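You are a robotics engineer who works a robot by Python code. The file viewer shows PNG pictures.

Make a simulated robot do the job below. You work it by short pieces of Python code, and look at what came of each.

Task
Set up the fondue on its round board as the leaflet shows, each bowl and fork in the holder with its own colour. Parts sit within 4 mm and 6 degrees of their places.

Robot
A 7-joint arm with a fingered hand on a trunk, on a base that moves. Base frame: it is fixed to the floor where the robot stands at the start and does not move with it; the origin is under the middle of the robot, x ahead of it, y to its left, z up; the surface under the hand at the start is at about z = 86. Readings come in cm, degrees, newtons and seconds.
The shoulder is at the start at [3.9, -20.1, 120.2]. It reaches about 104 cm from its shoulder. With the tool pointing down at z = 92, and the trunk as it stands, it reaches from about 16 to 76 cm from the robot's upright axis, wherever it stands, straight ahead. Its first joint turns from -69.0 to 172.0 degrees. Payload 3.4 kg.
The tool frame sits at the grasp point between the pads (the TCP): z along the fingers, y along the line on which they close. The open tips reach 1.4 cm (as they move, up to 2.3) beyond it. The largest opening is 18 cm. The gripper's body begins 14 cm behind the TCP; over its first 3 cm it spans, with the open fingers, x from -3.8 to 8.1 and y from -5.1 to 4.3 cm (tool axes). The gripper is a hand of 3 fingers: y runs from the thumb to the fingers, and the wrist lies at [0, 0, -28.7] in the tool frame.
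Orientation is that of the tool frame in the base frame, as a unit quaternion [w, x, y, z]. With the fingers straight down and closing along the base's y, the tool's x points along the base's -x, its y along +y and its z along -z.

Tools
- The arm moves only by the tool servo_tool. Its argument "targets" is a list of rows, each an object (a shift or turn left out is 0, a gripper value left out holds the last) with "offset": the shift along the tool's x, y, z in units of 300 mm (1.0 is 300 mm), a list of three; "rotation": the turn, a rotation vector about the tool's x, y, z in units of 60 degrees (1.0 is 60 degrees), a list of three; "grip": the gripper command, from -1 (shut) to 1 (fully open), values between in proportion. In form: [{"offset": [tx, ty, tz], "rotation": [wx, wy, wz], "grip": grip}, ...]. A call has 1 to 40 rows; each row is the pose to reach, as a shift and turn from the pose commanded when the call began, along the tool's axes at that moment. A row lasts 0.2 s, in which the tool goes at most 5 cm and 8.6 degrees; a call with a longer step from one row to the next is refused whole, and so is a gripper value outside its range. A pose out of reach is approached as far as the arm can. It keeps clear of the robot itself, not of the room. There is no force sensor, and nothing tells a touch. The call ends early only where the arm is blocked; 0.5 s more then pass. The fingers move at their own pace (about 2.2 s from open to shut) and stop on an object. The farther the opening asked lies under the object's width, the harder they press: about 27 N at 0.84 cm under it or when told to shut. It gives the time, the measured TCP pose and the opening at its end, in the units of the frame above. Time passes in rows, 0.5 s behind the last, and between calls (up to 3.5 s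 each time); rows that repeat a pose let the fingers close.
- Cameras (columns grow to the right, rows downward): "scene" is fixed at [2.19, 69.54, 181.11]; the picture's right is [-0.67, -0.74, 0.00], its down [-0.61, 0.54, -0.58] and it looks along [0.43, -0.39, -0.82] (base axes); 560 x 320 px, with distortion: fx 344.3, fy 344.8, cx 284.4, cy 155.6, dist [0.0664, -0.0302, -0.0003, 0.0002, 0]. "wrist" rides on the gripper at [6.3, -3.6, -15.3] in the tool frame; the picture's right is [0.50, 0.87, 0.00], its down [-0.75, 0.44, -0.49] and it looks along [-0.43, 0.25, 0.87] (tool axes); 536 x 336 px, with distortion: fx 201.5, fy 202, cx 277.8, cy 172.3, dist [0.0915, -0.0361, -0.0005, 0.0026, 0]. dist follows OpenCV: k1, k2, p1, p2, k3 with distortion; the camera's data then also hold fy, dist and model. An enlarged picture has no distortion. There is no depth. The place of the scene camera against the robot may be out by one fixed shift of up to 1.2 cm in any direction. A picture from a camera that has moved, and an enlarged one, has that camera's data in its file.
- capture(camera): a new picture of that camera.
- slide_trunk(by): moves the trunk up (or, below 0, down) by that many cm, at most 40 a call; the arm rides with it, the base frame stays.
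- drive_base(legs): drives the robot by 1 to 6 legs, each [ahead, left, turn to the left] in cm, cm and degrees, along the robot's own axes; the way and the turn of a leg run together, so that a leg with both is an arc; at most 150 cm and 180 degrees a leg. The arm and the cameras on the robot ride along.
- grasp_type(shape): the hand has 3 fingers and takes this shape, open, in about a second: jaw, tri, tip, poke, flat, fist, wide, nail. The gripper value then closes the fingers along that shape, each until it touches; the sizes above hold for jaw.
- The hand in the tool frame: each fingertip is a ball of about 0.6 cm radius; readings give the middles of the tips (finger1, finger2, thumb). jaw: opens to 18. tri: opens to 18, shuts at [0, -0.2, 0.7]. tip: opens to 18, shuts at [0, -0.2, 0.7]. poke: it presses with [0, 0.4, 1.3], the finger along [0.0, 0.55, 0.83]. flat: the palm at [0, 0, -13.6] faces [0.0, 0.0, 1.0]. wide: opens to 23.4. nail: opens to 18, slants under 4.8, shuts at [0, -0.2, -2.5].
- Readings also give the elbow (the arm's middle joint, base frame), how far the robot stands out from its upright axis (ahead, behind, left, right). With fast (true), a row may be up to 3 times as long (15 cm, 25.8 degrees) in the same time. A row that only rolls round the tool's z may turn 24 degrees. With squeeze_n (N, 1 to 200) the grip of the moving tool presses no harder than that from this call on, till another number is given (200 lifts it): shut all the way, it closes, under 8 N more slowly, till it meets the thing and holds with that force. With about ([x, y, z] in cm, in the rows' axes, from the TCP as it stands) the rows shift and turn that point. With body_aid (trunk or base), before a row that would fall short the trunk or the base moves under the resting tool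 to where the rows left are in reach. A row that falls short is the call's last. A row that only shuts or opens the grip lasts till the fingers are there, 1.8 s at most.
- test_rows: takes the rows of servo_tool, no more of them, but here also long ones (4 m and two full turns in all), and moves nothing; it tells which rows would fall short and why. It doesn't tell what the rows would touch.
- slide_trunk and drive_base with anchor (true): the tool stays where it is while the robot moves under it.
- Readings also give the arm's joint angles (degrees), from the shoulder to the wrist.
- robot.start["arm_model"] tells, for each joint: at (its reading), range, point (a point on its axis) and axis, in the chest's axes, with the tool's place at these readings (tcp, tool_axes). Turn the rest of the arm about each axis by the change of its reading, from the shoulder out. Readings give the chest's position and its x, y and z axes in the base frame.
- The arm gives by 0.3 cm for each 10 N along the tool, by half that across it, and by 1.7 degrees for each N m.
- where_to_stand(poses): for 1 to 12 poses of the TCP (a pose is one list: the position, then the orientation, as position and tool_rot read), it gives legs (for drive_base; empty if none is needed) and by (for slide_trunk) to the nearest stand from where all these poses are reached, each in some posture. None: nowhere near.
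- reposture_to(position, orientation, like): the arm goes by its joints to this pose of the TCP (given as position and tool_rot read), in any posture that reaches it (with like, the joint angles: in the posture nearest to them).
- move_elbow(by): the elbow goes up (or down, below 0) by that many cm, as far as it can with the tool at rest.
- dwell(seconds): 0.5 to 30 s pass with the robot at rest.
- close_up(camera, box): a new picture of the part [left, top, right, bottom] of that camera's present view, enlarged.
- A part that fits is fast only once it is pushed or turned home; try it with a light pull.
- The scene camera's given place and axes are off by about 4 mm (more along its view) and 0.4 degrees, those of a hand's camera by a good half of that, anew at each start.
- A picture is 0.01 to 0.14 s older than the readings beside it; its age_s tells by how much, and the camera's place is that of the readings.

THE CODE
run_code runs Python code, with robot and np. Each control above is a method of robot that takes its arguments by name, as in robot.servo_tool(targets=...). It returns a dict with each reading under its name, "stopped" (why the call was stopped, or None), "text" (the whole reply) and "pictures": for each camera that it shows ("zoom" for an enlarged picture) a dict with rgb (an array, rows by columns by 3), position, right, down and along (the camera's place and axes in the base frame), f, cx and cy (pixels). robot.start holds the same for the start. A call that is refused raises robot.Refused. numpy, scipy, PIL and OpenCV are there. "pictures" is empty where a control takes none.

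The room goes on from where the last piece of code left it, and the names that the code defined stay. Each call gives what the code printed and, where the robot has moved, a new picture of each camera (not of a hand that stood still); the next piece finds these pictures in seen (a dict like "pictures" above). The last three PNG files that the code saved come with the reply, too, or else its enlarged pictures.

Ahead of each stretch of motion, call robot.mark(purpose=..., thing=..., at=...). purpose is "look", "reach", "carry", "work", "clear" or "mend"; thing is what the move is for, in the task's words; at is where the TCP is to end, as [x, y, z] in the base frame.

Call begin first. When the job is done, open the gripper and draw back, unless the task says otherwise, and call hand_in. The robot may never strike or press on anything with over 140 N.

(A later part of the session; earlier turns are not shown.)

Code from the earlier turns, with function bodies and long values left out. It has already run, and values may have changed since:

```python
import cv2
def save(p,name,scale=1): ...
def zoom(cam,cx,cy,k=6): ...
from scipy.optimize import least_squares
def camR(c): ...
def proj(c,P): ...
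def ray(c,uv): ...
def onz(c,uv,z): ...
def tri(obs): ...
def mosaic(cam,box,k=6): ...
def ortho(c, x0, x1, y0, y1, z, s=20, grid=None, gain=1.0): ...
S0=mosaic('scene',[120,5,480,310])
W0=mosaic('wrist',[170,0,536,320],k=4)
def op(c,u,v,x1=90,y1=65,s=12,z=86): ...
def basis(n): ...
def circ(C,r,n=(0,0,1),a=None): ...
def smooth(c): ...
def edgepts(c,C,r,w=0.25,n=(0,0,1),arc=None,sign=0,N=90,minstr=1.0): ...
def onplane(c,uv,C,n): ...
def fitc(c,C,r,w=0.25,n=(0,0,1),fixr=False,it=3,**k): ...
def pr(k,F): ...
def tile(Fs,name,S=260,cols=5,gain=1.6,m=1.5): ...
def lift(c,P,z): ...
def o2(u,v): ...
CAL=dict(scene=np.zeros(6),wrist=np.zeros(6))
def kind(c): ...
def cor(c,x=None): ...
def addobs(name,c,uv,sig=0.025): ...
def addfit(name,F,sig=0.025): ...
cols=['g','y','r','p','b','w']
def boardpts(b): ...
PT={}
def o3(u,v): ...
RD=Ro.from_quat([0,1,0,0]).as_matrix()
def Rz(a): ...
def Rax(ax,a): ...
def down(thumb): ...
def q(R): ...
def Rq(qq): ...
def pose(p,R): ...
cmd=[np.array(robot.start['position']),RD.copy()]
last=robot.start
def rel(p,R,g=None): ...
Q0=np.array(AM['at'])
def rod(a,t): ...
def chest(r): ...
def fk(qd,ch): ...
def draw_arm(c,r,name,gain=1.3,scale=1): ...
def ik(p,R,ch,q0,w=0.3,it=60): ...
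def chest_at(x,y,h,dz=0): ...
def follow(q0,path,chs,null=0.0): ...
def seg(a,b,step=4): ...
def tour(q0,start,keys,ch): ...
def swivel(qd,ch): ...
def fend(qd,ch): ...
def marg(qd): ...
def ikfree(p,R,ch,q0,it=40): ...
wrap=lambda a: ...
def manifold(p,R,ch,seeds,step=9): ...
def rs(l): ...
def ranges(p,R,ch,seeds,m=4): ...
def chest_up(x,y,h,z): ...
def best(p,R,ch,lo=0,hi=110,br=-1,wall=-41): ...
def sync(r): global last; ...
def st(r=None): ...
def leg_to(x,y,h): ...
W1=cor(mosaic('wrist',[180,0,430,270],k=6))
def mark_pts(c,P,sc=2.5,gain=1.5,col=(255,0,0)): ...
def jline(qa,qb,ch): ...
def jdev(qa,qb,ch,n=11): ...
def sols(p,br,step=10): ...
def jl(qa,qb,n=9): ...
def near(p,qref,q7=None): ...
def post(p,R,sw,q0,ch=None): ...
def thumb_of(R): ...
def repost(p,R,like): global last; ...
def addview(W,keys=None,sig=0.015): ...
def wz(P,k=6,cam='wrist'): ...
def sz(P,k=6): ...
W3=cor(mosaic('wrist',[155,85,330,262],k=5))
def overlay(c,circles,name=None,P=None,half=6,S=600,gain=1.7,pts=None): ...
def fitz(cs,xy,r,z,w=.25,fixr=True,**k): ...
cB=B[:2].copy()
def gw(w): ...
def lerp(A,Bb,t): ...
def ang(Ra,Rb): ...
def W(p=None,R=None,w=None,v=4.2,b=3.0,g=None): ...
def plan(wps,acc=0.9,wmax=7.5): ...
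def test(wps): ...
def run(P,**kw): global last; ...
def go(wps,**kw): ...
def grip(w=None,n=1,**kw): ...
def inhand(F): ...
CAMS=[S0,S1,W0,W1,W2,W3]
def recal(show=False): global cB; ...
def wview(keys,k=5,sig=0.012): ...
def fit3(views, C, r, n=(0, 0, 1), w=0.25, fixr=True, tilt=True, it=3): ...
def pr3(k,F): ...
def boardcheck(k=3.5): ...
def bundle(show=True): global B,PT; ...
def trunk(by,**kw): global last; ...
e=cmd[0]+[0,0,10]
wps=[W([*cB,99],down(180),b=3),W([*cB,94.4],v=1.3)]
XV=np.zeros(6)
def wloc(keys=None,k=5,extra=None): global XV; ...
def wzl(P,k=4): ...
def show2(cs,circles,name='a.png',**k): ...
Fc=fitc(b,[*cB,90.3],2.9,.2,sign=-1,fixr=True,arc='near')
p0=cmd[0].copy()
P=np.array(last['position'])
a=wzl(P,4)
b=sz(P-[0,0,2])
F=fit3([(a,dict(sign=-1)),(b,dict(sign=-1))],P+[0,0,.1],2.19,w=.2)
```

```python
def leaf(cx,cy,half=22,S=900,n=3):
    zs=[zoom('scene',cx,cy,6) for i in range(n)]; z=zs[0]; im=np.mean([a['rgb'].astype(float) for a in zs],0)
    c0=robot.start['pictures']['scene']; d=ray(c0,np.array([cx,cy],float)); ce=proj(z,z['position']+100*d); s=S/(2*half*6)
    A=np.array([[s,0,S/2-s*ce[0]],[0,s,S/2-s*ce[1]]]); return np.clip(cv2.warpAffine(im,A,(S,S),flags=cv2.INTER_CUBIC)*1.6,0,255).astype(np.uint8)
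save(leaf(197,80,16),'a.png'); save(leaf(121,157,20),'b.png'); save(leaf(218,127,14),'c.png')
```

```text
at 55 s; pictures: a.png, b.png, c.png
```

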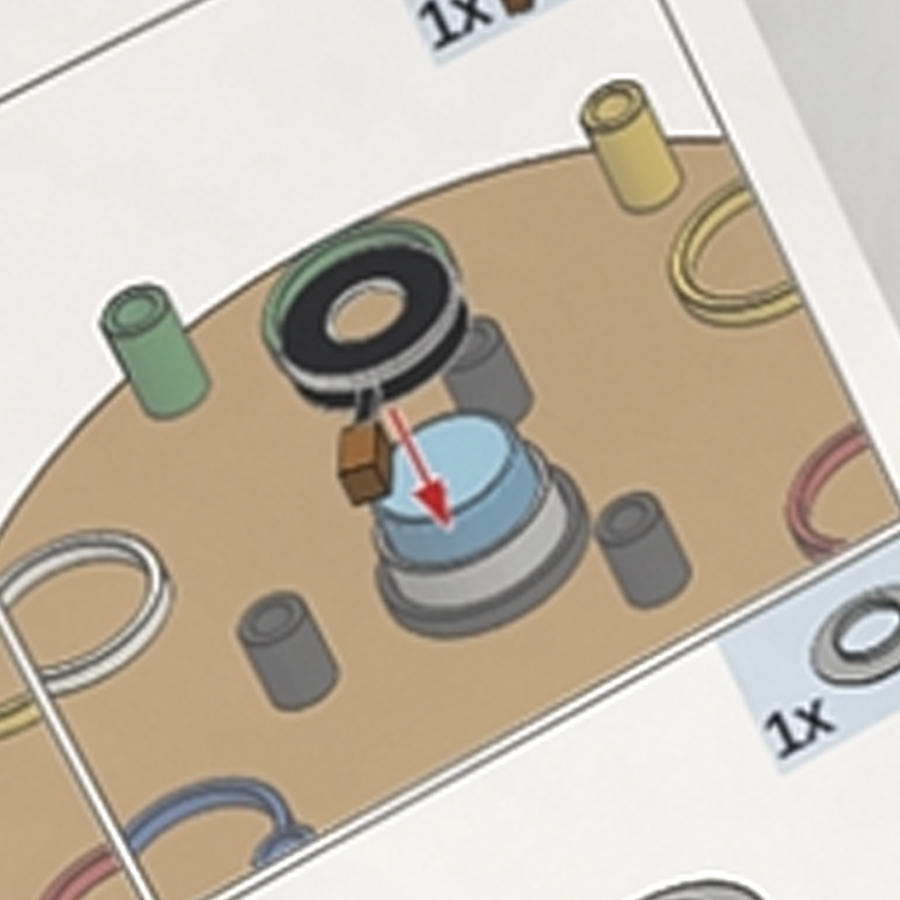

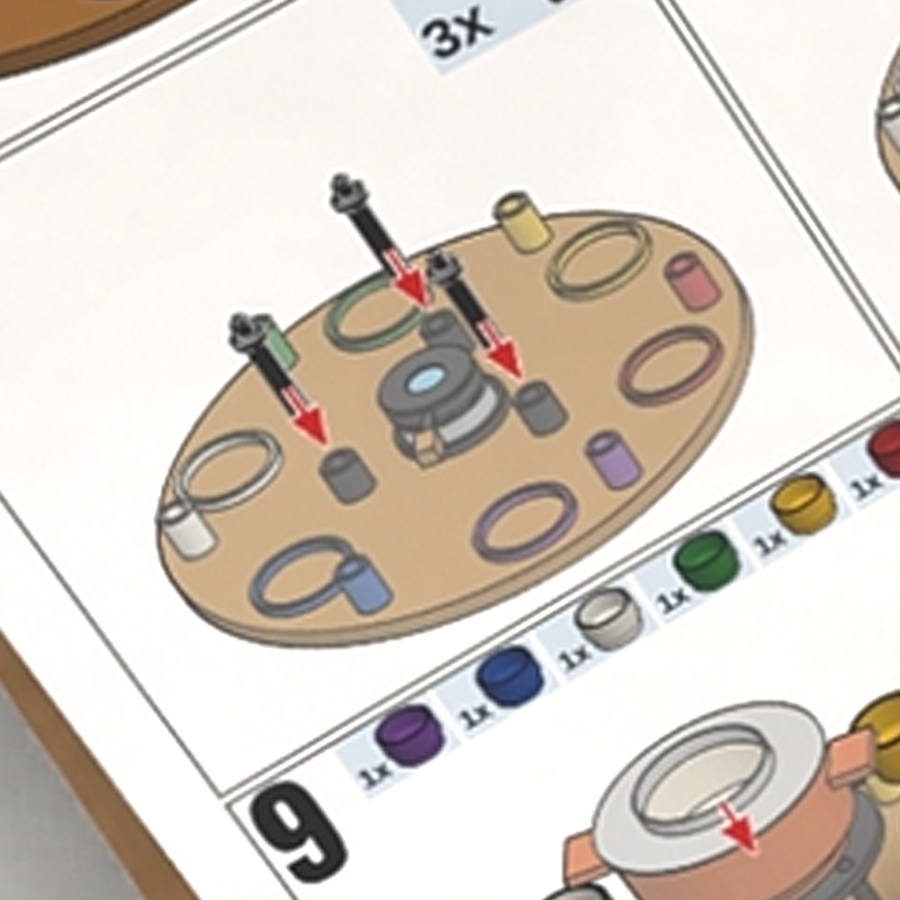

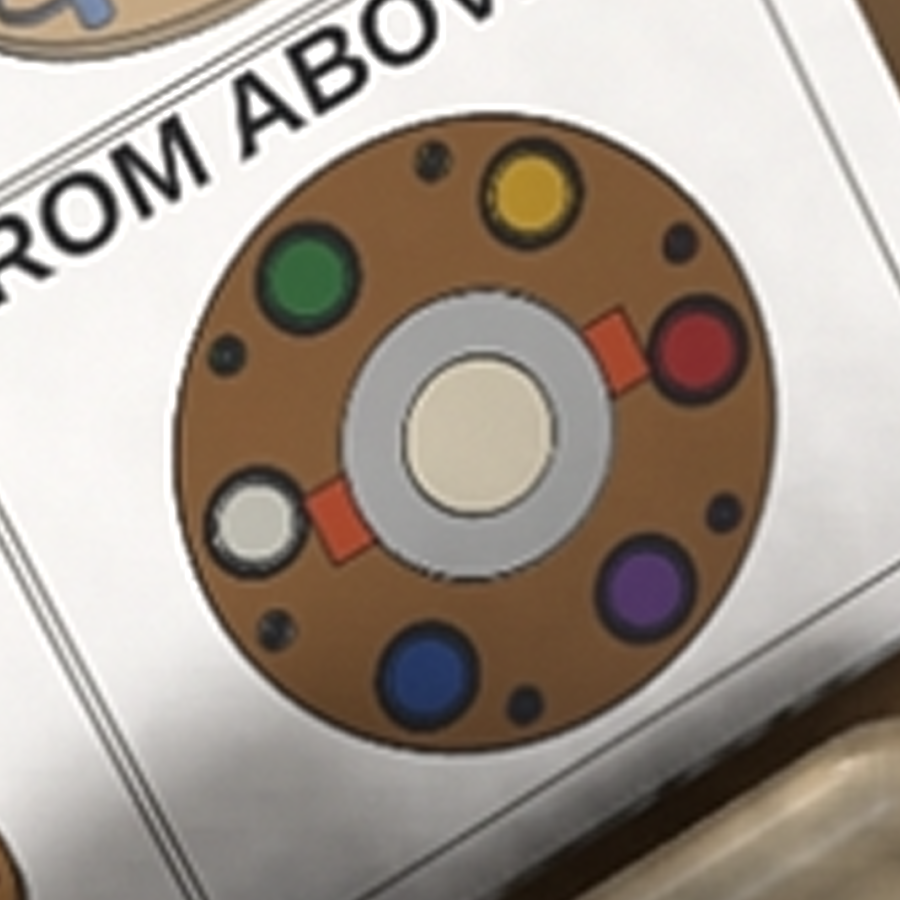

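```python
src=np.array([(227,355),(433,161),(680,243),(723,513),(524,705),(276,630)],float); dst=np.array([PT[c+'S'][:2] for c in cols])
Hh,_=cv2.findHomography(src,dst); T=lambda p:cv2.perspectiveTransform(np.array(p,float)[None],Hh)[0]
hr=T([(583,331),(622,306),(650,375),(612,398)]); hl=T([(304,497),(343,475),(376,542),(336,566)]); d=hl.mean(0)-hr.mean(0)
print('pot handles',np.degrees(np.arctan2(d[1],d[0])),hr-cB,hl-cB)
bw=T([(307,277),(531,192),(697,350),(646,587),(428,676),(257,522)])-cB; print('bowls',np.degrees(np.arctan2(bw[:,1],bw[:,0])),np.linalg.norm(bw,axis=1))
# panel 4, affine camera
X=np.array([PT[k] for k in('L0','L1','L2','gS','yS')]+[[*PT[k][:2],88.2] for k in('L1','L2','gS','yS')]); U=np.array([(475,340),(272,621),(626,519),(134,311),(611,107),(305,682),(657,580),(177,388),(650,183)],float)
A=np.linalg.lstsq(np.c_[X-[*cB,90],np.ones(len(X))],U,rcond=None)[0]; print(np.abs(np.c_[X-[*cB,90],np.ones(len(X))]@A-U).max())
for dz in (0,-.2,.2):
    d=np.linalg.solve(A[:2].T,np.array([361-367,445-311])-dz*A[2]); print('lid handle',dz,np.degrees(np.arctan2(d[1],d[0]))%360,np.linalg.norm(d))
li=PT['lidh']
save(np.hstack([ortho(c,49,57.5,-44,-31.5,88.4,s=55,grid=1,gain=1.8) for c in (W0,W3)]),'a.png')
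save(overlay(S0,[(li,2.9),([*li[:2],86.9],2.9)],P=li+[0,-2,0],half=6,S=900,gain=3.2),'b.png')
```

```text
pot handles 88.87432458156644 [[  1.94  -8.1 ]
 [  1.96 -10.78]
 [ -2.39 -10.42]
 [ -2.34  -7.83]] [[ 2.42 10.49]
 [ 2.29  7.95]
 [-2.07  8.07]
 [-2.01 10.72]]
bowls [  19.    -40.91 -101.   -160.63  139.19   78.92] [13.9  13.86 13.78 13.78 13.79 13.76]
8.954483197830768
lid handle 0 180.0366232109884 6.078165532363245
lid handle -0.2 179.143783066651 5.817958451001521
lid handle 0.2 180.85597607928085 6.3397272176578054
at 55 s; pictures: a.png, b.png
```

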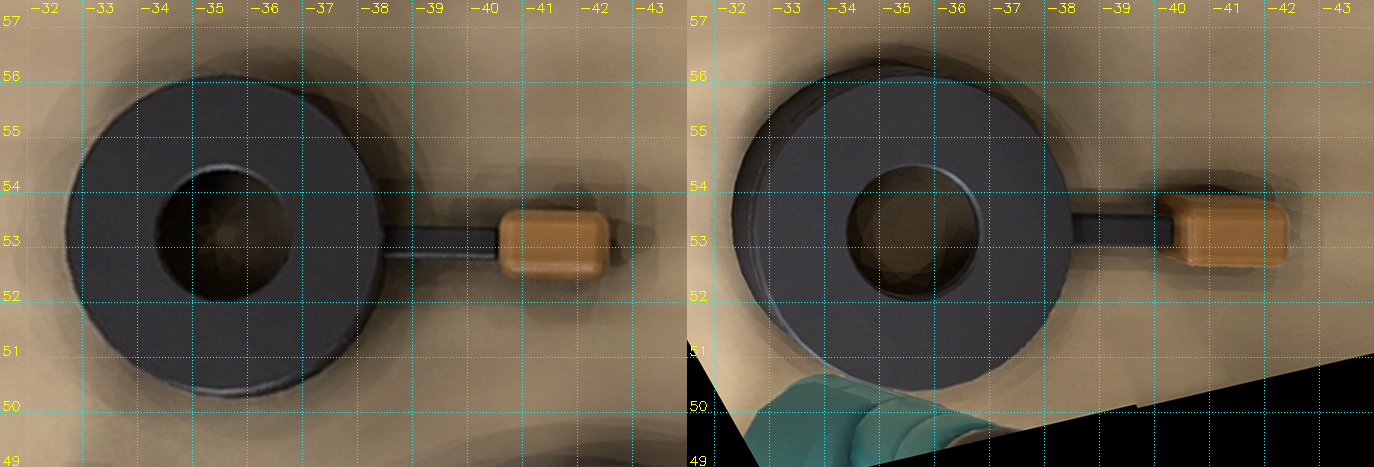

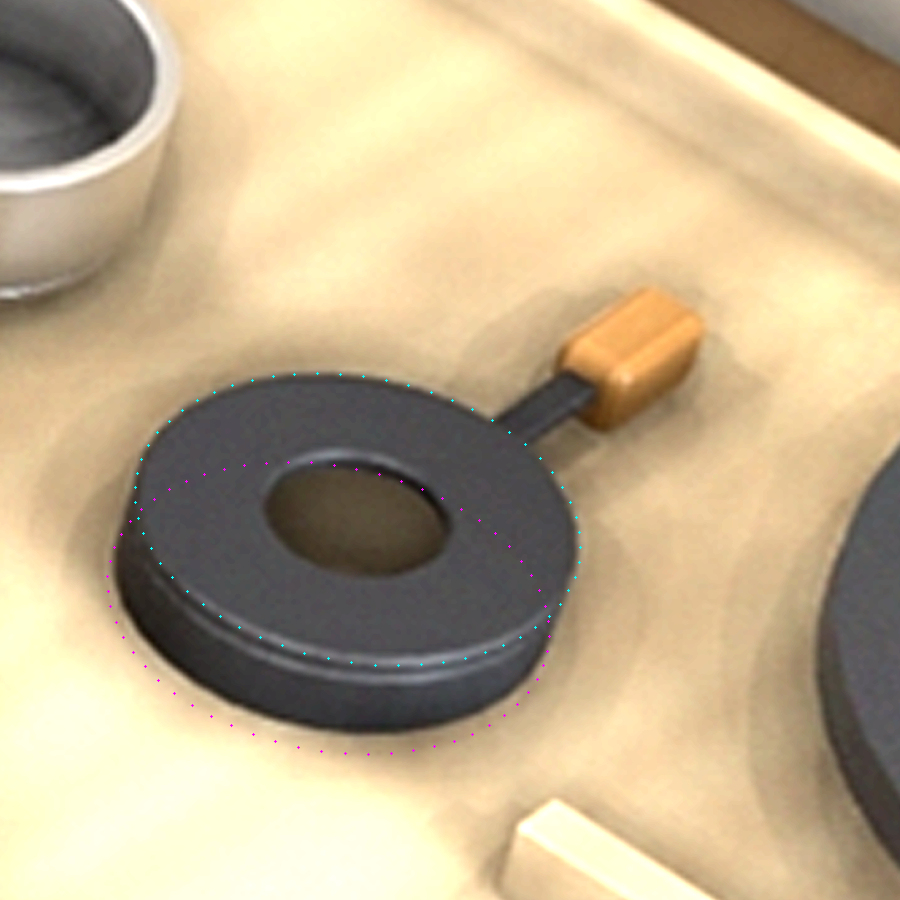

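```python
qn=np.array(last['joint angles'])
for p in ([53.3,-35.6,88.6],[53.3,-35.6,95],[41,-42.5,89],[41,-42.5,95]):
    print(p,[(sw,np.round(fk(s,chest(last))[2][3][1]),np.round(s[[0,5]])) for sw in(55,65,75,85) for s in [post(p,down(230),sw,[-45,38,55,92,56,-88,-16])]])
li=PT['lidh'].copy()
robot.mark(purpose='clear',thing='fuel tin',at=[51,11.3,96])
r=grip(6.2)
wps=[W(cmd[0]+[0,0,4.5],v=2.2,b=3),W([53,-20,96.5],down(215),6.9,b=8),W([li[0],li[1],94.5],down(230),v=3.2,b=1.5),W([li[0],li[1],91.5],v=1.2)]
t=test(wps)
if 'every row' in t:
    robot.mark(purpose='reach',thing='burner lid',at=[float(li[0]),float(li[1]),88.6])
    r=go(wps)
    a=wz(li,4); F=fitc(a,li,1.2,.3); pr('lid',F)
    s=sz([*cB,91]); F=fitc(s,[*cB,92.2],2.19,.3,sign=-1); pr('tin',F)
```

```text
[53.3, -35.6, 88.6] [(55, np.float64(-38.0), array([-41., -95.])), (65, np.float64(-41.0), array([-48., -89.])), (75, np.float64(-44.0), array([-55., -83.])), (85, np.float64(-46.0), array([-62., -76.]))]
[53.3, -35.6, 95] [(55, np.float64(-40.0), array([ -43., -102.])), (65, np.float64(-43.0), array([-52., -96.])), (75, np.float64(-45.0), array([-60., -89.])), (85, np.float64(-47.0), array([-68., -81.]))]
[41, -42.5, 89] [(55, np.float64(-36.0), array([-45., -97.])), (65, np.float64(-40.0), array([-53., -91.])), (75, np.float64(-43.0), array([-60., -84.])), (85, np.float64(-45.0), array([-68., -77.]))]
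[41, -42.5, 95] [(55, np.float64(-38.0), array([ -48., -104.])), (65, np.float64(-41.0), array([-56., -97.])), (75, np.float64(-44.0), array([-64., -89.])), (85, np.float64(-46.0), array([-72., -82.]))]
t 56.1 stop None p [51.   11.59 92.04] open 6.14 q [  8  54 -27 119  52 -94  92] elbow [ 42. -24. 120.] base [-2.97, 0.1, 52.8]
   err [-0.05  0.14  0.09] rot err [-0.08  0.08  0.  ] swivel 64 trunk 0.4
   tips [[3.12, 1.81, 0.74], [-3.25, 1.79, 0.73], [-0.04, -3.66, 0.68]]
19 rows: every row is in reach
!! time_s: 59.4
position: [52.52, -21.9, 96.17]
tool_rot: [-0.003, 0.447, 0.894, 0.004]
opening: 6.89
shape: jaw
fingertips: [[3.5, 2.03, 0.66], [-3.39, 1.99, 0.7], [0.05, -4.16, 0.73]]
joint angles: [-53.3, 39.7, 46.3, 128.8, 57.8, -93.6, 14.0]
elbow: [22.37, -43.4, 124.6]
joints allow a turn about the tool's z of: [170.0, -190.0]
trunk travel left (down, up): [-53.8, 0.5]
robot x, y, heading: [-2.98, 0.1, 52.8]
stands out: [29.1, 27.3, 27.0, 65.5]
chest position: [-2.37, -0.45, 143.23]
chest axes: [[0.6043, 0.7967, 0.0001], [-0.7967, 0.6043, 0.0056], [0.0044, -0.0035, 1.0]]
stopped in row 14: the arm was blocked; the commanded pose is now the measured one
t 59.4 stop stopped in row 14: the arm was blocked; the commanded pose is now the measured one p [ 52.52 -21.9   96.17] open 6.89 q [-53  40  46 129  58 -94  14] elbow [ 22. -43. 125.] base [-2.98, 0.1, 52.8]
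Traceback (most recent call last):
  File "code52", line 12, in <module>
    r=go(wps)
  File "code34", line 40, in go
    def go(wps,**kw): return run(plan(wps),**kw)
                             ~~~^^^^^^^^^^^^^^^^
  File "code34", line 38, in run
    print('!!',r['text']); st(r); sync(r); raise RuntimeError('move ended early')
                                           ^^^^^^^^^^^^^^^^^^^^^^^^^^^^^^^^^^^^^^
RuntimeError: move ended early
at 59 s; pictures: scene, wrist
```

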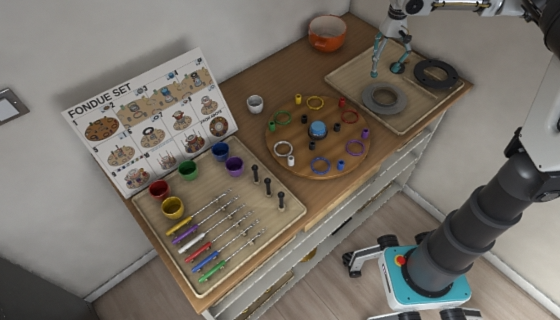

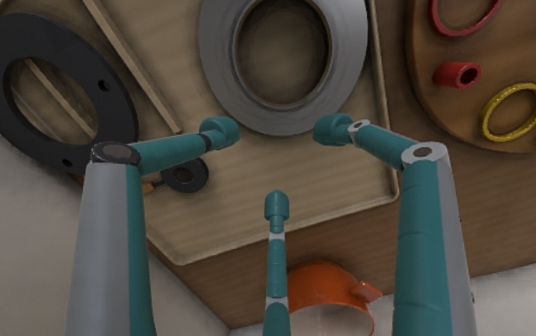

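```python
z=cor(zoom('scene',480,40,3.3)); draw_arm(z,last,'a.png',1.4,2)
K3=dict(lid=[53.3,-35.6,88.6],ring=[41,-42.5,89.5],ringH=[43,-36,96],pot=[84.5,-27,93.5],potH=[80,-24,101],guard=[46,-18.4,89.5],guardH=[47,-14,103],brd90=[51,11.4,92],brd104=[51,11.4,104],brd111=[51,11.4,111],leg=[37,38,95],wb=[75,19,91])
for s_ in [(-3,8.5,52.8,143),(-0.5,6,62,143),(1.5,3.5,70,143),(1.5,3.5,70,139),(4,0,80,143)]:
    ch=chest_up(*s_); print(s_,np.round(fk(Q0,ch)[2][1],1),' | '.join('%s %s'%(k,(lambda b:'-' if b is None else 'm%d s%d y%d'%(b[0],b[1],b[3][1]))(best(p,RD,ch,lo=-30,hi=130,wall=-60))) for k,p in K3.items()))
```

```text
(-3, 8.5, 52.8, 143) [ 14.1  -2.5 143.1] lid m22 s56 y-31 | ring m18 s53 y-29 | ringH m13 s58 y-32 | pot - | potH m30 s80 y-25 | guard m17 s57 y-30 | guardH m2 s59 y-34 | brd90 m19 s64 y-22 | brd104 m9 s68 y-23 | brd111 m7 s69 y-23 | leg m28 s79 y3 | wb m30 s66 y-5
(-0.5, 6, 62, 143) [ 18.2  -2.1 143.1] lid m19 s53 y-29 | ring m18 s55 y-28 | ringH m12 s59 y-30 | pot m30 s48 y-19 | potH m21 s64 y-27 | guard m13 s52 y-26 | guardH m-2 s54 y-31 | brd90 m14 s56 y-22 | brd104 m3 s60 y-22 | brd111 m0 s62 y-22 | leg m24 s74 y4 | wb m30 s71 y-8
(1.5, 3.5, 70, 143) [ 21.1  -1.9 143.1] lid m19 s54 y-29 | ring m13 s46 y-24 | ringH m12 s60 y-29 | pot m28 s57 y-23 | potH m16 s58 y-28 | guard m10 s44 y-21 | guardH m-6 s48 y-28 | brd90 m10 s52 y-22 | brd104 m0 s55 y-22 | brd111 m-4 s57 y-21 | leg m22 s71 y5 | wb m30 s73 y-10
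(1.5, 3.5, 70, 139) [ 21.1  -1.9 139.1] lid m15 s57 y-31 | ring m12 s56 y-27 | ringH m9 s61 y-30 | pot m23 s57 y-24 | potH m13 s60 y-29 | guard m5 s47 y-24 | guardH m-9 s51 y-31 | brd90 m6 s54 y-22 | brd104 m-3 s56 y-21 | brd111 m-4 s60 y-21 | leg m19 s70 y5 | wb m30 s78 y-11
(4, 0, 80, 143) [ 24.3  -1.9 143.1] lid m15 s49 y-26 | ring m4 s43 y-21 | ringH m3 s46 y-23 | pot m21 s46 y-24 | potH m13 s56 y-29 | guard m6 s65 y-29 | guardH m-10 s43 y-25 | brd90 m7 s48 y-22 | brd104 m-5 s50 y-21 | brd111 m-9 s55 y-20 | leg m20 s68 y6 | wb m30 s73 y-12
at 59 s; pictures: a.png
```

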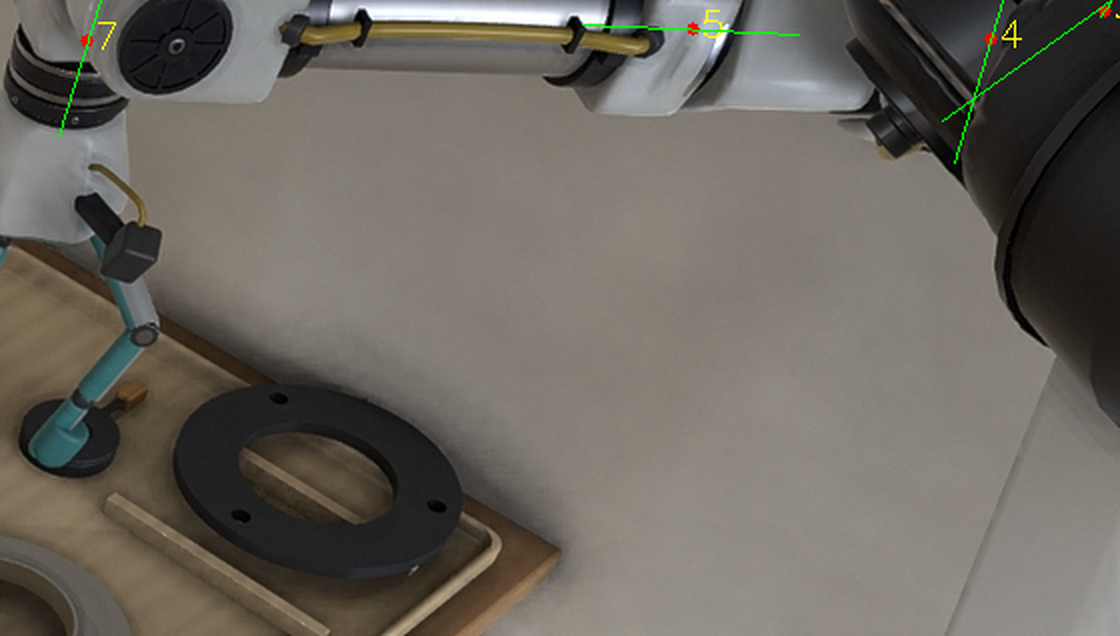

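```python
def base(x,y,h,**kw):
    r=robot.drive_base(legs=[leg_to(x,y,h)],**kw); sync(r); st(r); print('   swivel %.0f'%swivel(np.array(r['joint angles']),chest(r))); return r
robot.mark(purpose='mend',thing='burner lid',at=[52.5,-21.9,96.2])
r=base(-3,8.5,52.8,anchor=True)
wps=[W([li[0],li[1],94.5],down(230),6.9,v=3.0,b=1.5),W([li[0],li[1],91.5],v=1.2)]
t=test(wps)
if 'every row' in t and not r['stopped'] and r['robot x, y, heading'][1]>7.5:
    robot.mark(purpose='reach',thing='burner lid',at=[float(li[0]),float(li[1]),88.6])
    r=go(wps)
    a=wz(li,4); F=fitc(a,li,1.2,.3); pr('lid',F)
    s=sz([*cB,91]); F=fitc(s,[*cB,92.2],2.19,.3,sign=-1); pr('tin',F)
```

```text
t 62.0 stop None p [ 52.66 -21.91  96.41] open 6.89 q [-58  35  55 124  60 -92   2] elbow [ 18. -36. 126.] base [-2.81, 8.6, 53.0]
   swivel 73
10 rows: every row is in reach
t 65.0 stop None p [ 53.39 -35.5   91.46] open 6.89 q [-50  28  62 104  55 -91 -37] elbow [ 16. -34. 121.] base [-2.81, 8.6, 53.0]
   err [ 0.08  0.08 -0.04] rot err [ 0.24 -0.33 -0.24] swivel 64 trunk 0.5
lid [ 53.31 -35.54  88.41] r 1.16 rms 0.025 n 87
tin [50.81 11.62 92.2 ] r 2.20 rms 0.014 n 90
at 65 s; pictures: scene, wrist, 268_zoom.png, 269_zoom.png
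```

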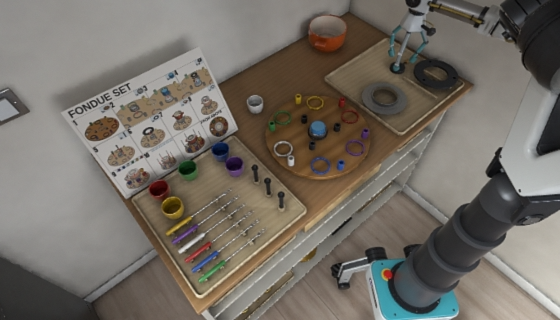

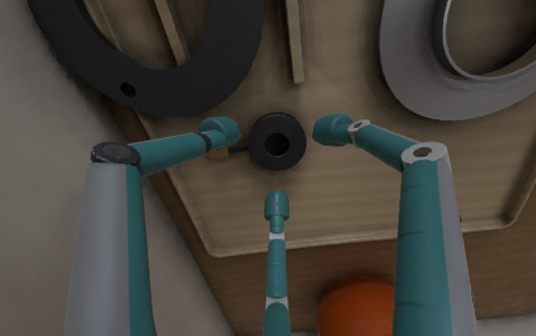

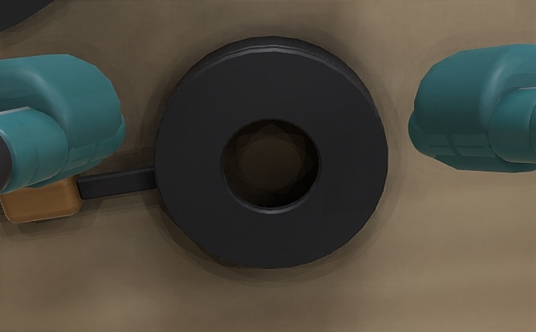

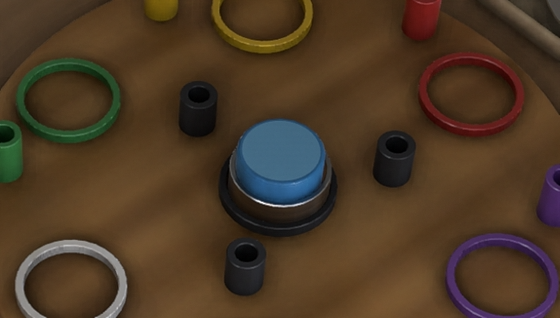

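```python
r=go([W([li[0],li[1],88.6],v=.8)])
a=wz(li,4); F=fitc(a,li,1.2,.3); pr('lid',F); print(inhand(F))
if F['n']>60 and np.linalg.norm(inhand(F)[:2])<.4:
    r=grip(squeeze_n=8)
    a=wz(li,3); F=fitc(a,li,1.2,.3); pr('lid',F); print(inhand(F))
    save(ortho(a,49,57.5,-44,-31.5,88.4,s=70,grid=1,gain=1.8),'a.png')
```

```text
t 66.4 stop None p [ 53.35 -35.67  88.42] open 6.89 q [-49  28  58 100  53 -88 -38] elbow [ 16. -33. 120.] base [-2.81, 8.6, 53.0]
   err [ 0.04 -0.09 -0.18] rot err [ 0.28 -0.23 -0.24] swivel 64 trunk 0.5
lid [ 53.26 -35.54  88.41] r 1.18 rms 0.028 n 88
[0.15 0.05 0.01]
t 68.0 stop None p [ 53.36 -35.69  88.43] open 5.45 q [-49  28  58 100  53 -88 -38] elbow [ 16. -33. 120.] base [-2.81, 8.6, 53.0]
   err [ 0.05 -0.11 -0.17] rot err [ 0.28 -0.23 -0.35] swivel 64 trunk 0.5
   tips [[2.76, 1.68, 0.77], [-2.71, 1.6, 0.67], [-0.05, -3.2, 0.59]]
lid [ 53.27 -35.59  88.41] r 1.18 rms 0.029 n 90
[0.13 0.02 0.02]
at 68 s; pictures: scene, wrist, a.png
```

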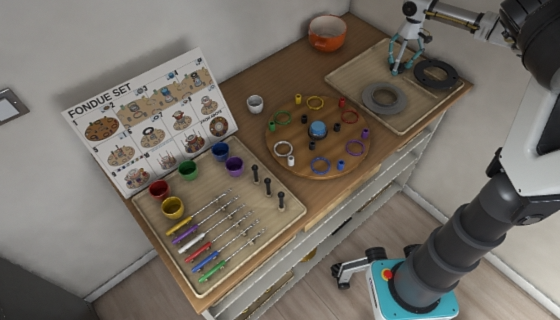

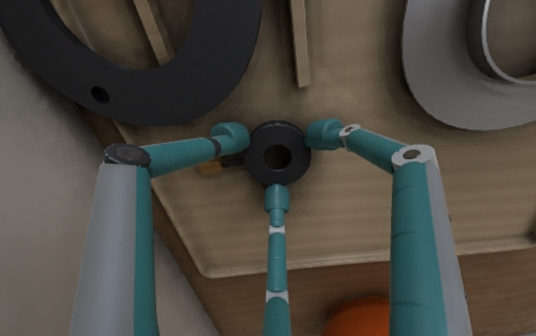

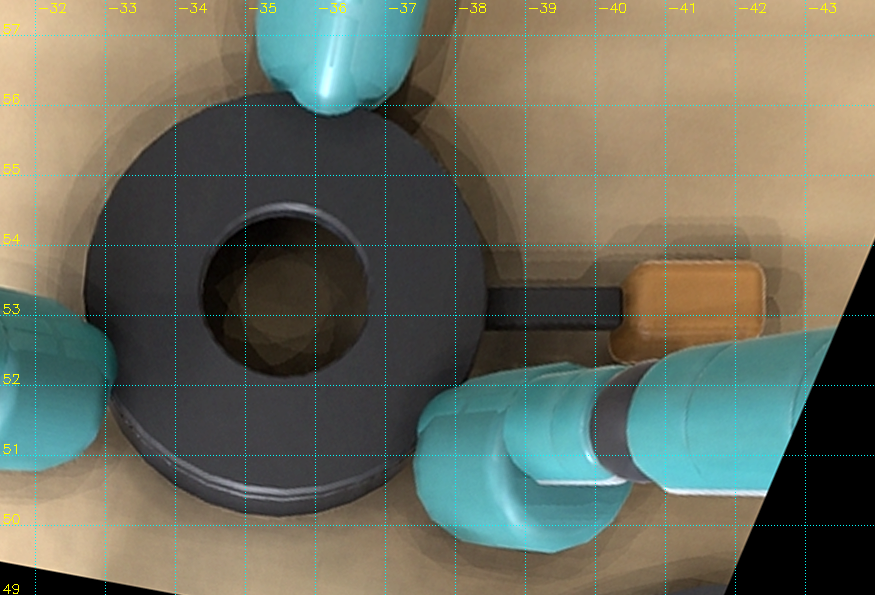

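```python
wps=[W([li[0],li[1]+.5,93],v=1.8,b=2.5),W([52,-12,96.5],down(185),b=8),W([*cB,96.5],down(139.5),b=1.8),W([*cB,94.0],v=1.)]
if 'every row' in test(wps):
    robot.mark(purpose='carry',thing='burner lid',at=[float(cB[0]),float(cB[1]),92.2])
    r=go(wps); print(r['fingertips'])
    wloc(); P=np.array(last['position']); a=wzl(P,3); b=sz(P-[0,0,1])
    F=fit3([(a,{}),(b,{})],P,1.19,w=.3,tilt=False); pr3('lid hole',F); print(inhand(F))
    Fo=fit3([(a,dict(arc='far')),(b,dict(arc='far'))],F['C'],2.9,w=.2); pr3('lid rim',Fo)
    show2((a,b),[(F['C'],1.19),(Fo['C'],2.9,Fo['nn']),([*cB,91.85],2.4)],P=P-[0,0,1],half=6.5,S=650,gain=2.2)
```

```text
19 rows: every row is in reach
t 72.9 stop None p [51.08 11.43 93.91] open 5.31 q [-13  55  -4 127  52 -97 125] elbow [ 38. -23. 121.] base [-2.81, 8.6, 53.0]
   err [ 0.1   0.1  -0.09] rot err [-0.05  0.1  -0.21] swivel 65 trunk 0.5
[[2.75, 1.65, 0.7], [-2.71, 1.6, 0.67], [0.04, -3.19, 0.71]]
wloc ['rS', 'pS', 'bS', 'L1', 'L2'] shift(base) [ 0.   -0.07 -0.01] turn [ 0.05  0.06 -0.08] res 0.028
lid hole [51.09 11.4  93.82] r 1.19 tilt deg [0. 0.] med 0.024 [90, 89]
[-0.01  0.03  0.09]
lid rim [51.13 11.44 93.84] r 2.90 tilt deg [1.62 0.99] med 0.017 [45, 45]
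at 73 s; pictures: scene, wrist, a.png
```

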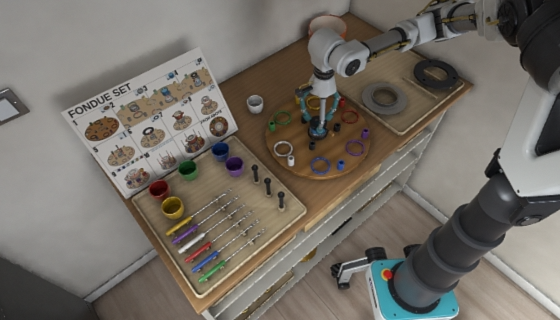

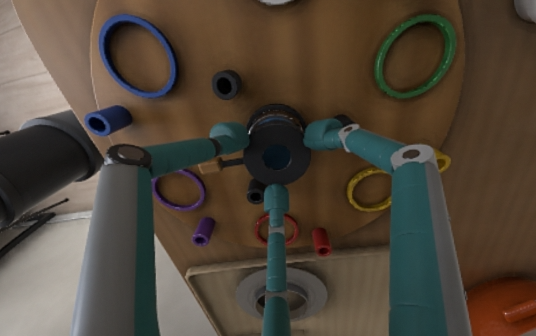

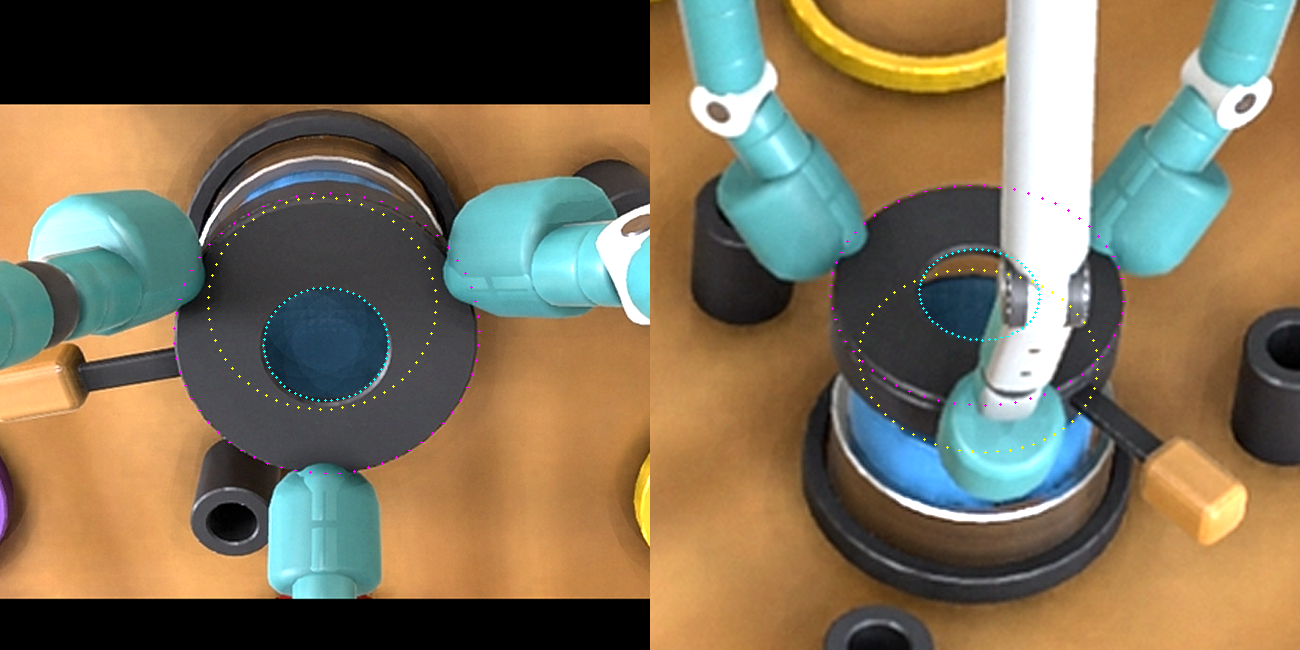

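```python
p0=cmd[0].copy()
r=go([W(p0+[-.09,-.05,-.4],v=.5,b=.2),W(p0+[-.09,-.05,-1.9],v=.5)])
wloc(); P=np.array(last['position']); a=wzl(P,3); b=sz(P-[0,0,1])
F=fit3([(a,{}),(b,{})],P,1.19,w=.25,tilt=False); pr3('lid hole',F); print(inhand(F))
Fo=fit3([(a,dict(arc='far')),(b,dict(arc='far'))],F['C'],2.9,w=.2); pr3('lid rim',Fo)
show2((a,b),[(F['C'],1.19),(Fo['C'],2.9,Fo['nn'])],P=P-[0,0,1],half=6.5,S=650,gain=2.2,pts=[F['C']+t*np.array([np.cos(np.radians(179)),np.sin(np.radians(179)),0]) for t in(3,4,5,6,6.8)])
```

```text
t 74.3 stop None p [51.05 11.48 91.97] open 5.26 q [-13  54  -6 125  50 -95 124] elbow [ 38. -23. 120.] base [-2.81, 8.6, 53.0]
   err [ 0.16  0.2  -0.13] rot err [-0.05  0.1  -0.21] swivel 65 trunk 0.5
wloc ['yS', 'rS', 'pS', 'bS', 'L1', 'L2'] shift(base) [-0.01 -0.18  0.08] turn [0.03 0.02 0.01] res 0.023
lid hole [51.02 11.35 91.79] r 1.19 tilt deg [0. 0.] med 0.027 [90, 90]
[-0.11  0.06  0.18]
lid rim [51.02 11.43 91.92] r 2.90 tilt deg [0.38 1.9 ] med 0.012 [45, 45]
at 74 s; pictures: scene, wrist, a.png
```

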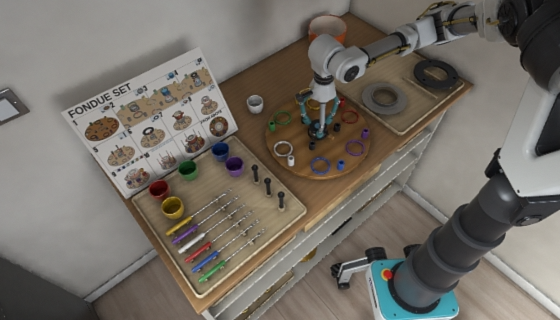

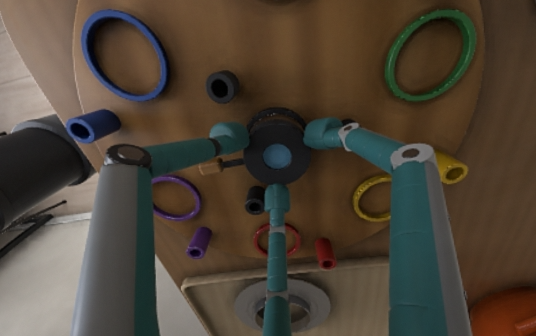

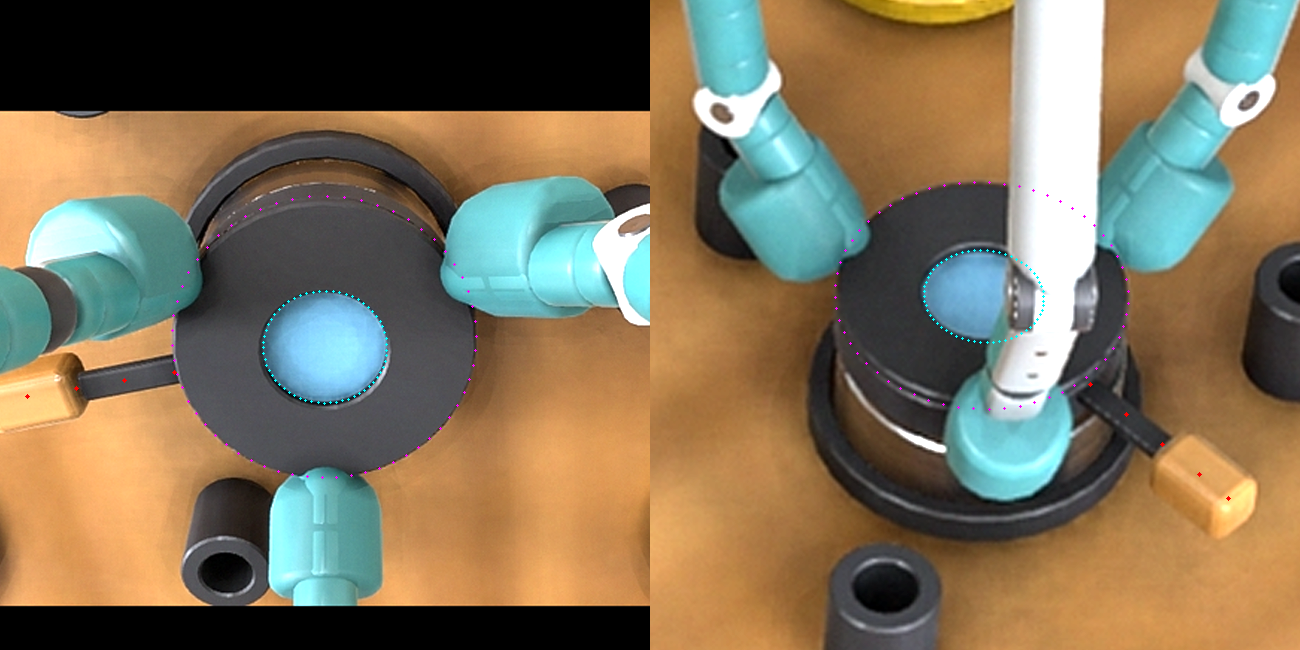

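```python
ims=[]
for P in ([50.2,38.2,92],[44.3,38.3,92],[38.4,38.4,92]):
    ims.append(np.vstack([overlay(c,[(P,.01)],half=6.5,S=460,gain=2.2) for c in (S0,W1)]))
save(np.hstack(ims),'a.png')
```

```text
at 74 s; pictures: a.png
```

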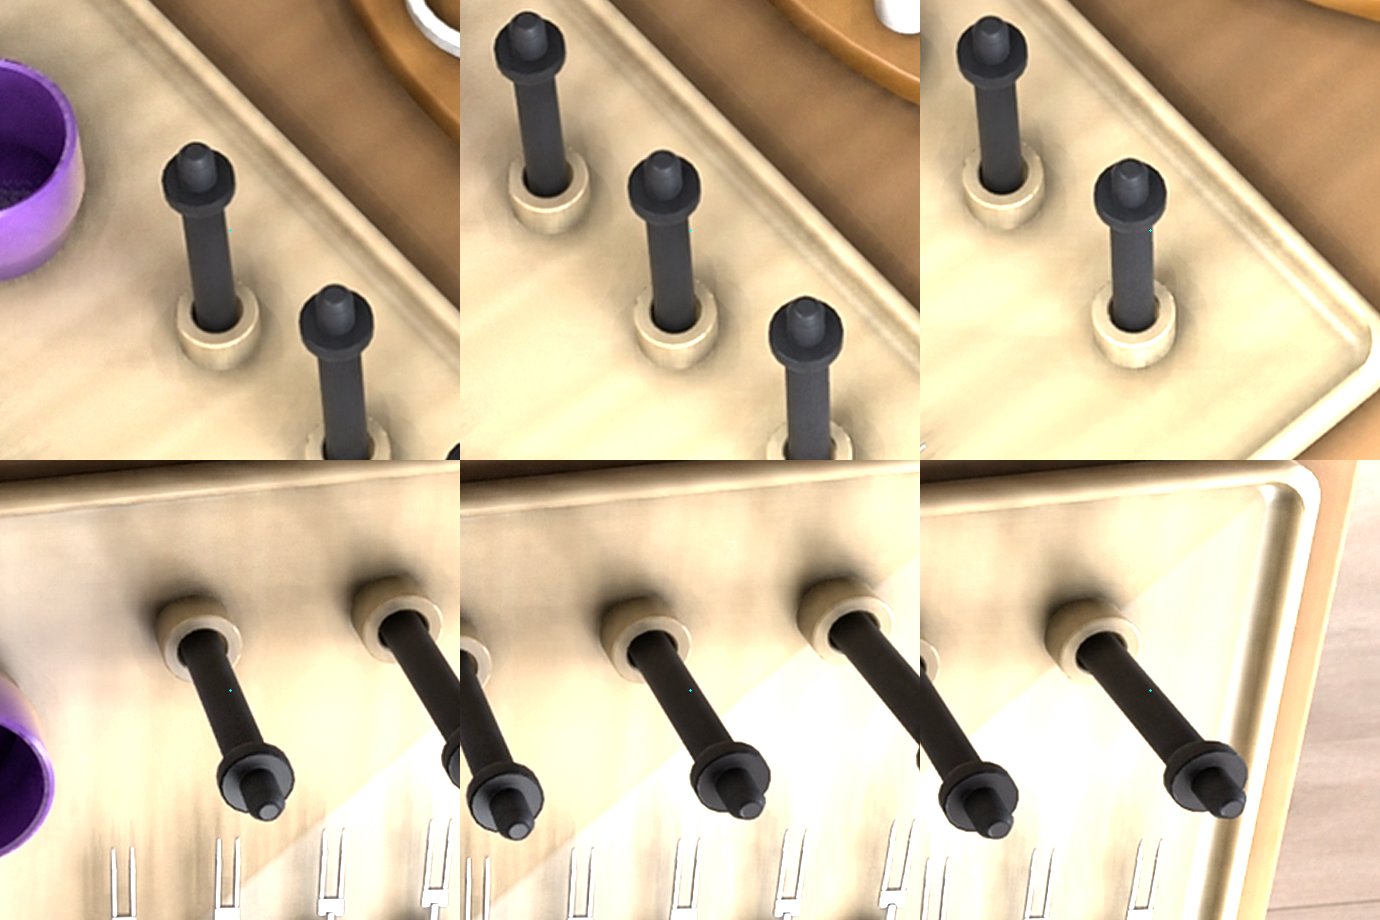

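```python
def ovpix(c,P,half,S,uv):
    P=np.array(P,float); d=(P-c['position'])@c['along']; s=S/(2*half*c['f']/d); return proj(c,P)+(np.array(uv,float)-S/2)/s
pk=[dict(pin=((195,153),(268,350)),col=((199,181),(258,326)),cup=((217,316),(204,186))),
    dict(pin=((202,161),(290,348)),col=((204,188),(274,322)),cup=((216,316),(191,188))),
    dict(pin=((211,169),(309,347)),col=((210,194),(290,321)),cup=((214,317),(179,188)))]
LEG=[]
for P,d in zip(([50.2,38.2,92],[44.3,38.3,92],[38.4,38.4,92]),pk):
    o={k:tri([(S0,ovpix(S0,P,6.5,460,a)),(W1,ovpix(W1,P,6.5,460,b))]) for k,(a,b) in d.items()}
    print({k:(np.round(v[0],2).tolist(),round(v[1][0],2)) for k,v in o.items()}); LEG.append({k:v[0] for k,v in o.items()})
    F=fitc(S0,o['col'][0],1.0,.15,sign=1); pr(' collar',F)
```

```text
{'pin': ([50.25, 38.99, 96.65], np.float64(0.01)), 'col': ([50.19, 39.06, 95.43], np.float64(0.05)), 'cup': ([50.17, 39.01, 88.24], np.float64(0.03))}
 collar [50.31 38.96 95.43] r 0.97 rms 0.020 n 68
{'pin': ([44.24, 39.1, 96.66], np.float64(0.01)), 'col': ([44.19, 39.16, 95.37], np.float64(0.0)), 'cup': ([44.18, 39.13, 88.2], np.float64(0.0))}
 collar [44.32 39.06 95.37] r 0.97 rms 0.022 n 73
{'pin': ([38.26, 39.2, 96.65], np.float64(0.03)), 'col': ([38.2, 39.26, 95.4], np.float64(0.01)), 'cup': ([38.16, 39.26, 88.11], np.float64(0.01))}
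 collar [38.29 39.2  95.4 ] r 0.97 rms 0.022 n 80
at 74 s; pictures: none, as the robot has not moved
```

```python
LX=[np.array([38.25,39.22]),np.array([44.25,39.1]),np.array([50.25,39.0])]
robot.mark(purpose='clear',thing='burner lid',at=[51,11.3,97])
r=grip(6.5)
wps=[W(cmd[0]+[0,0,5],down(150),v=2.2,b=3),W([*LX[0],101],down(285),3.6,b=1.8),W([*LX[0],98.6],v=1.2)]
t=test(wps)
if 'every row' in t:
    robot.mark(purpose='reach',thing='leg',at=[38.25,39.22,93.5])
    r=go(wps); print(r['fingertips'])
    s=sz([*cB,91]); F=fitc(s,[*cB,92.1],2.9,.3,arc='far',fixr=True); pr('lid',F); print(fitz([s],cB,2.9,92.1,arc='far'))
    save(overlay(s,[([*cB,92.1],2.9),([*cB,90.3],2.9)],half=7,S=650,gain=2.2,pts=[np.r_[cB,92.1]+t*np.array([np.cos(np.radians(179)),np.sin(np.radians(179)),0]) for t in(3,4,5,6,6.8)]),'a.png')
```

```text
t 75.5 stop None p [51.02 11.29 91.96] open 6.53 q [-13  54  -6 125  50 -95 124] elbow [ 38. -23. 120.] base [-2.81, 8.6, 53.0]
   err [ 0.13  0.01 -0.14] rot err [-0.2   0.16 -0.21] swivel 65 trunk 0.5
   tips [[3.31, 1.86, 0.73], [-3.36, 1.89, 0.64], [0.01, -3.81, 0.7]]
26 rows: every row is in reach
t 81.1 stop None p [38.3  39.5  98.64] open 3.61 q [  47   38  -63  115   59 -101   14] elbow [ 46.   4. 123.] base [-2.81, 8.6, 53.0]
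   err [0.05 0.28 0.04] rot err [-0.23 -0.03 -0.3 ] swivel 62 trunk 0.5
[[2.11, 1.16, 0.72], [-2.15, 1.25, 0.7], [0.08, -2.55, 0.67]]
lid [51.03 10.97 92.1 ] r 2.90 rms 0.035 n 27
(np.float64(92.29), 2.9, 0.082, 33)
at 81 s; pictures: scene, wrist, a.png
```

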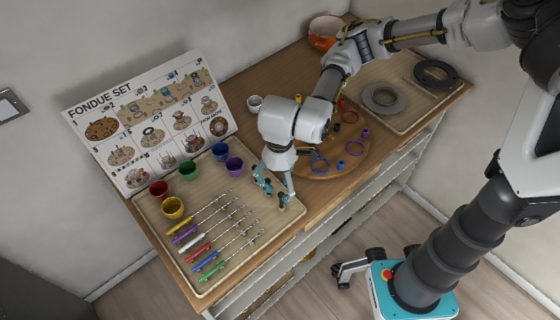

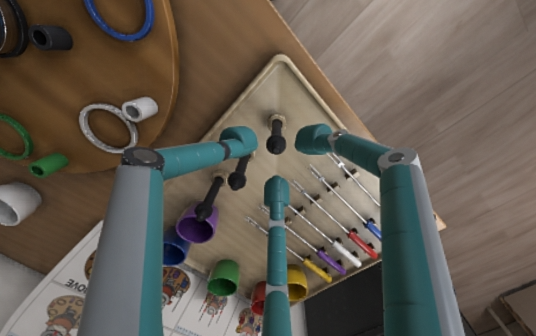

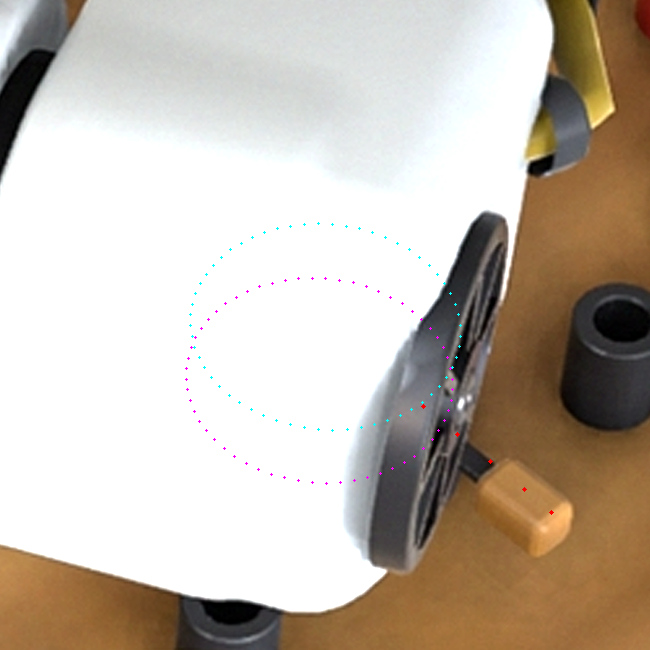

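```python
W5=cor(mosaic('wrist',[150,100,400,336],k=5)); CAMS.append(W5)
wloc(['wS','gS','L1'])
a=wzl([*LX[0],94],6); b=sz([*LX[0],93])
F=fitc(a,[*LX[0],96.65],.25,.12); pr('pin',F); Fc=fitc(a,[*LX[0],95.4],.97,.25,sign=1,arc='far'); pr('collar',Fc)
show2((a,b),[([*LX[0],96.65],.25),([*LX[0],95.4],1.0),([*LX[0],88.2],1.15),([*LX[0],88.2],.6)],P=[*LX[0],93],half=4.5,S=650,gain=2.2)
print(inhand(Fc))
```

```text
wloc ['wS', 'gS', 'L1'] shift(base) [-0.15 -0.05  0.02] turn [-0.02  0.02 -0.03] res 0.004
pin [38.28 39.32 96.65] r 0.25 rms 0.005 n 83
collar [38.26 39.28 95.4 ] r 0.99 rms 0.004 n 45
[ 0.1  -0.18  3.24]
at 81 s; pictures: a.png
```

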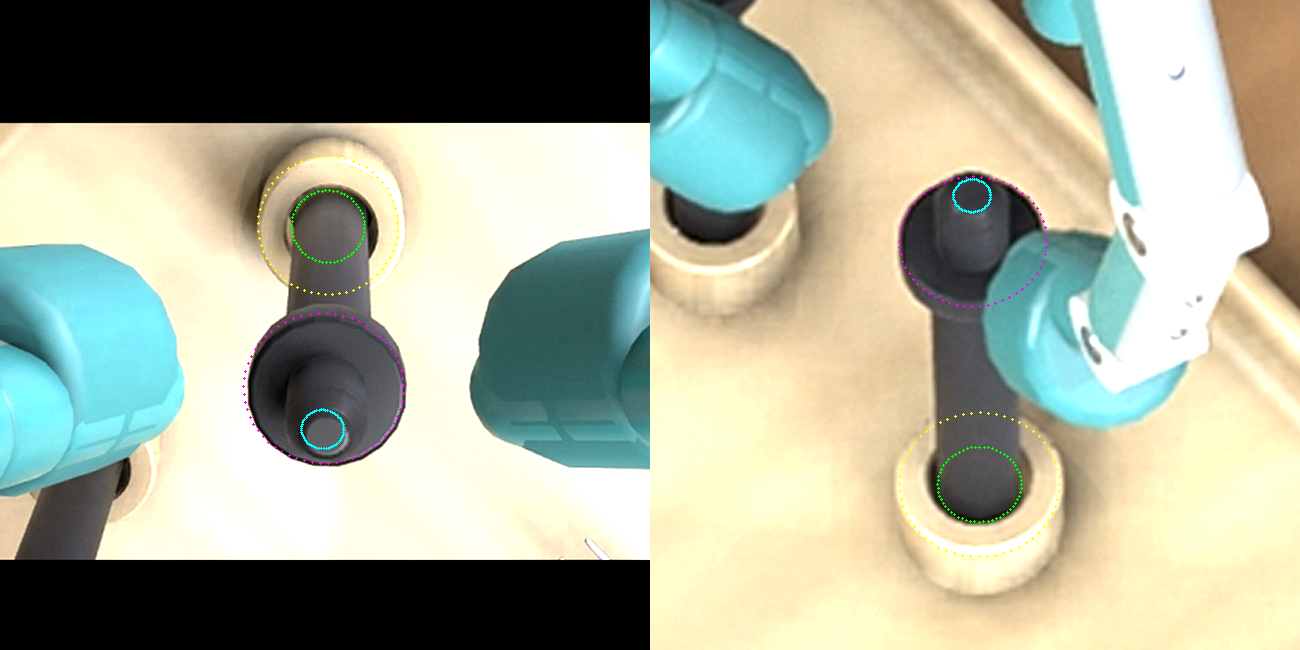

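```python
r=go([W([LX[0][0]+.07,LX[0][1]-.12,93.5],v=1.3)])
a=wz([*LX[0],95],6); Fc=fitc(a,[*LX[0],95.4],.99,.3,sign=1,arc='far',fixr=True); pr('collar',Fc); print(inhand(Fc))
if Fc['n']>25 and np.linalg.norm(inhand(Fc)[:2])<.45:
    r=grip(squeeze_n=14)
    a=wz([*LX[0],93],5); b=sz([*LX[0],93]); show2((a,b),[([*LX[0],96.65],.25),([*LX[0],95.4],1.0),([*LX[0],88.2],.6)],P=[*LX[0],93],half=4.5,S=650,gain=2.2)
```

```text
t 82.5 stop None p [38.38 39.44 93.63] open 3.61 q [ 44  38 -66 111  55 -96  12] elbow [ 45.   4. 121.] base [-2.81, 8.6, 53.0]
   err [0.06 0.34 0.13] rot err [-0.34 -0.04 -0.3 ] swivel 63 trunk 0.5
collar [38.29 39.44 95.4 ] r 0.99 rms 0.021 n 37
[ 0.09  0.02 -1.77]
t 84.0 stop None p [38.39 39.45 93.61] open 0.99 q [ 44  38 -66 111  55 -96  12] elbow [ 45.   4. 121.] base [-2.81, 8.59, 53.0]
   err [0.07 0.35 0.11] rot err [-0.34 -0.04 -0.3 ] swivel 63 trunk 0.5
   tips [[0.79, 0.4, 0.71], [-1.01, 0.52, 0.64], [0.01, -0.92, 0.56]]
at 84 s; pictures: scene, wrist, a.png
```

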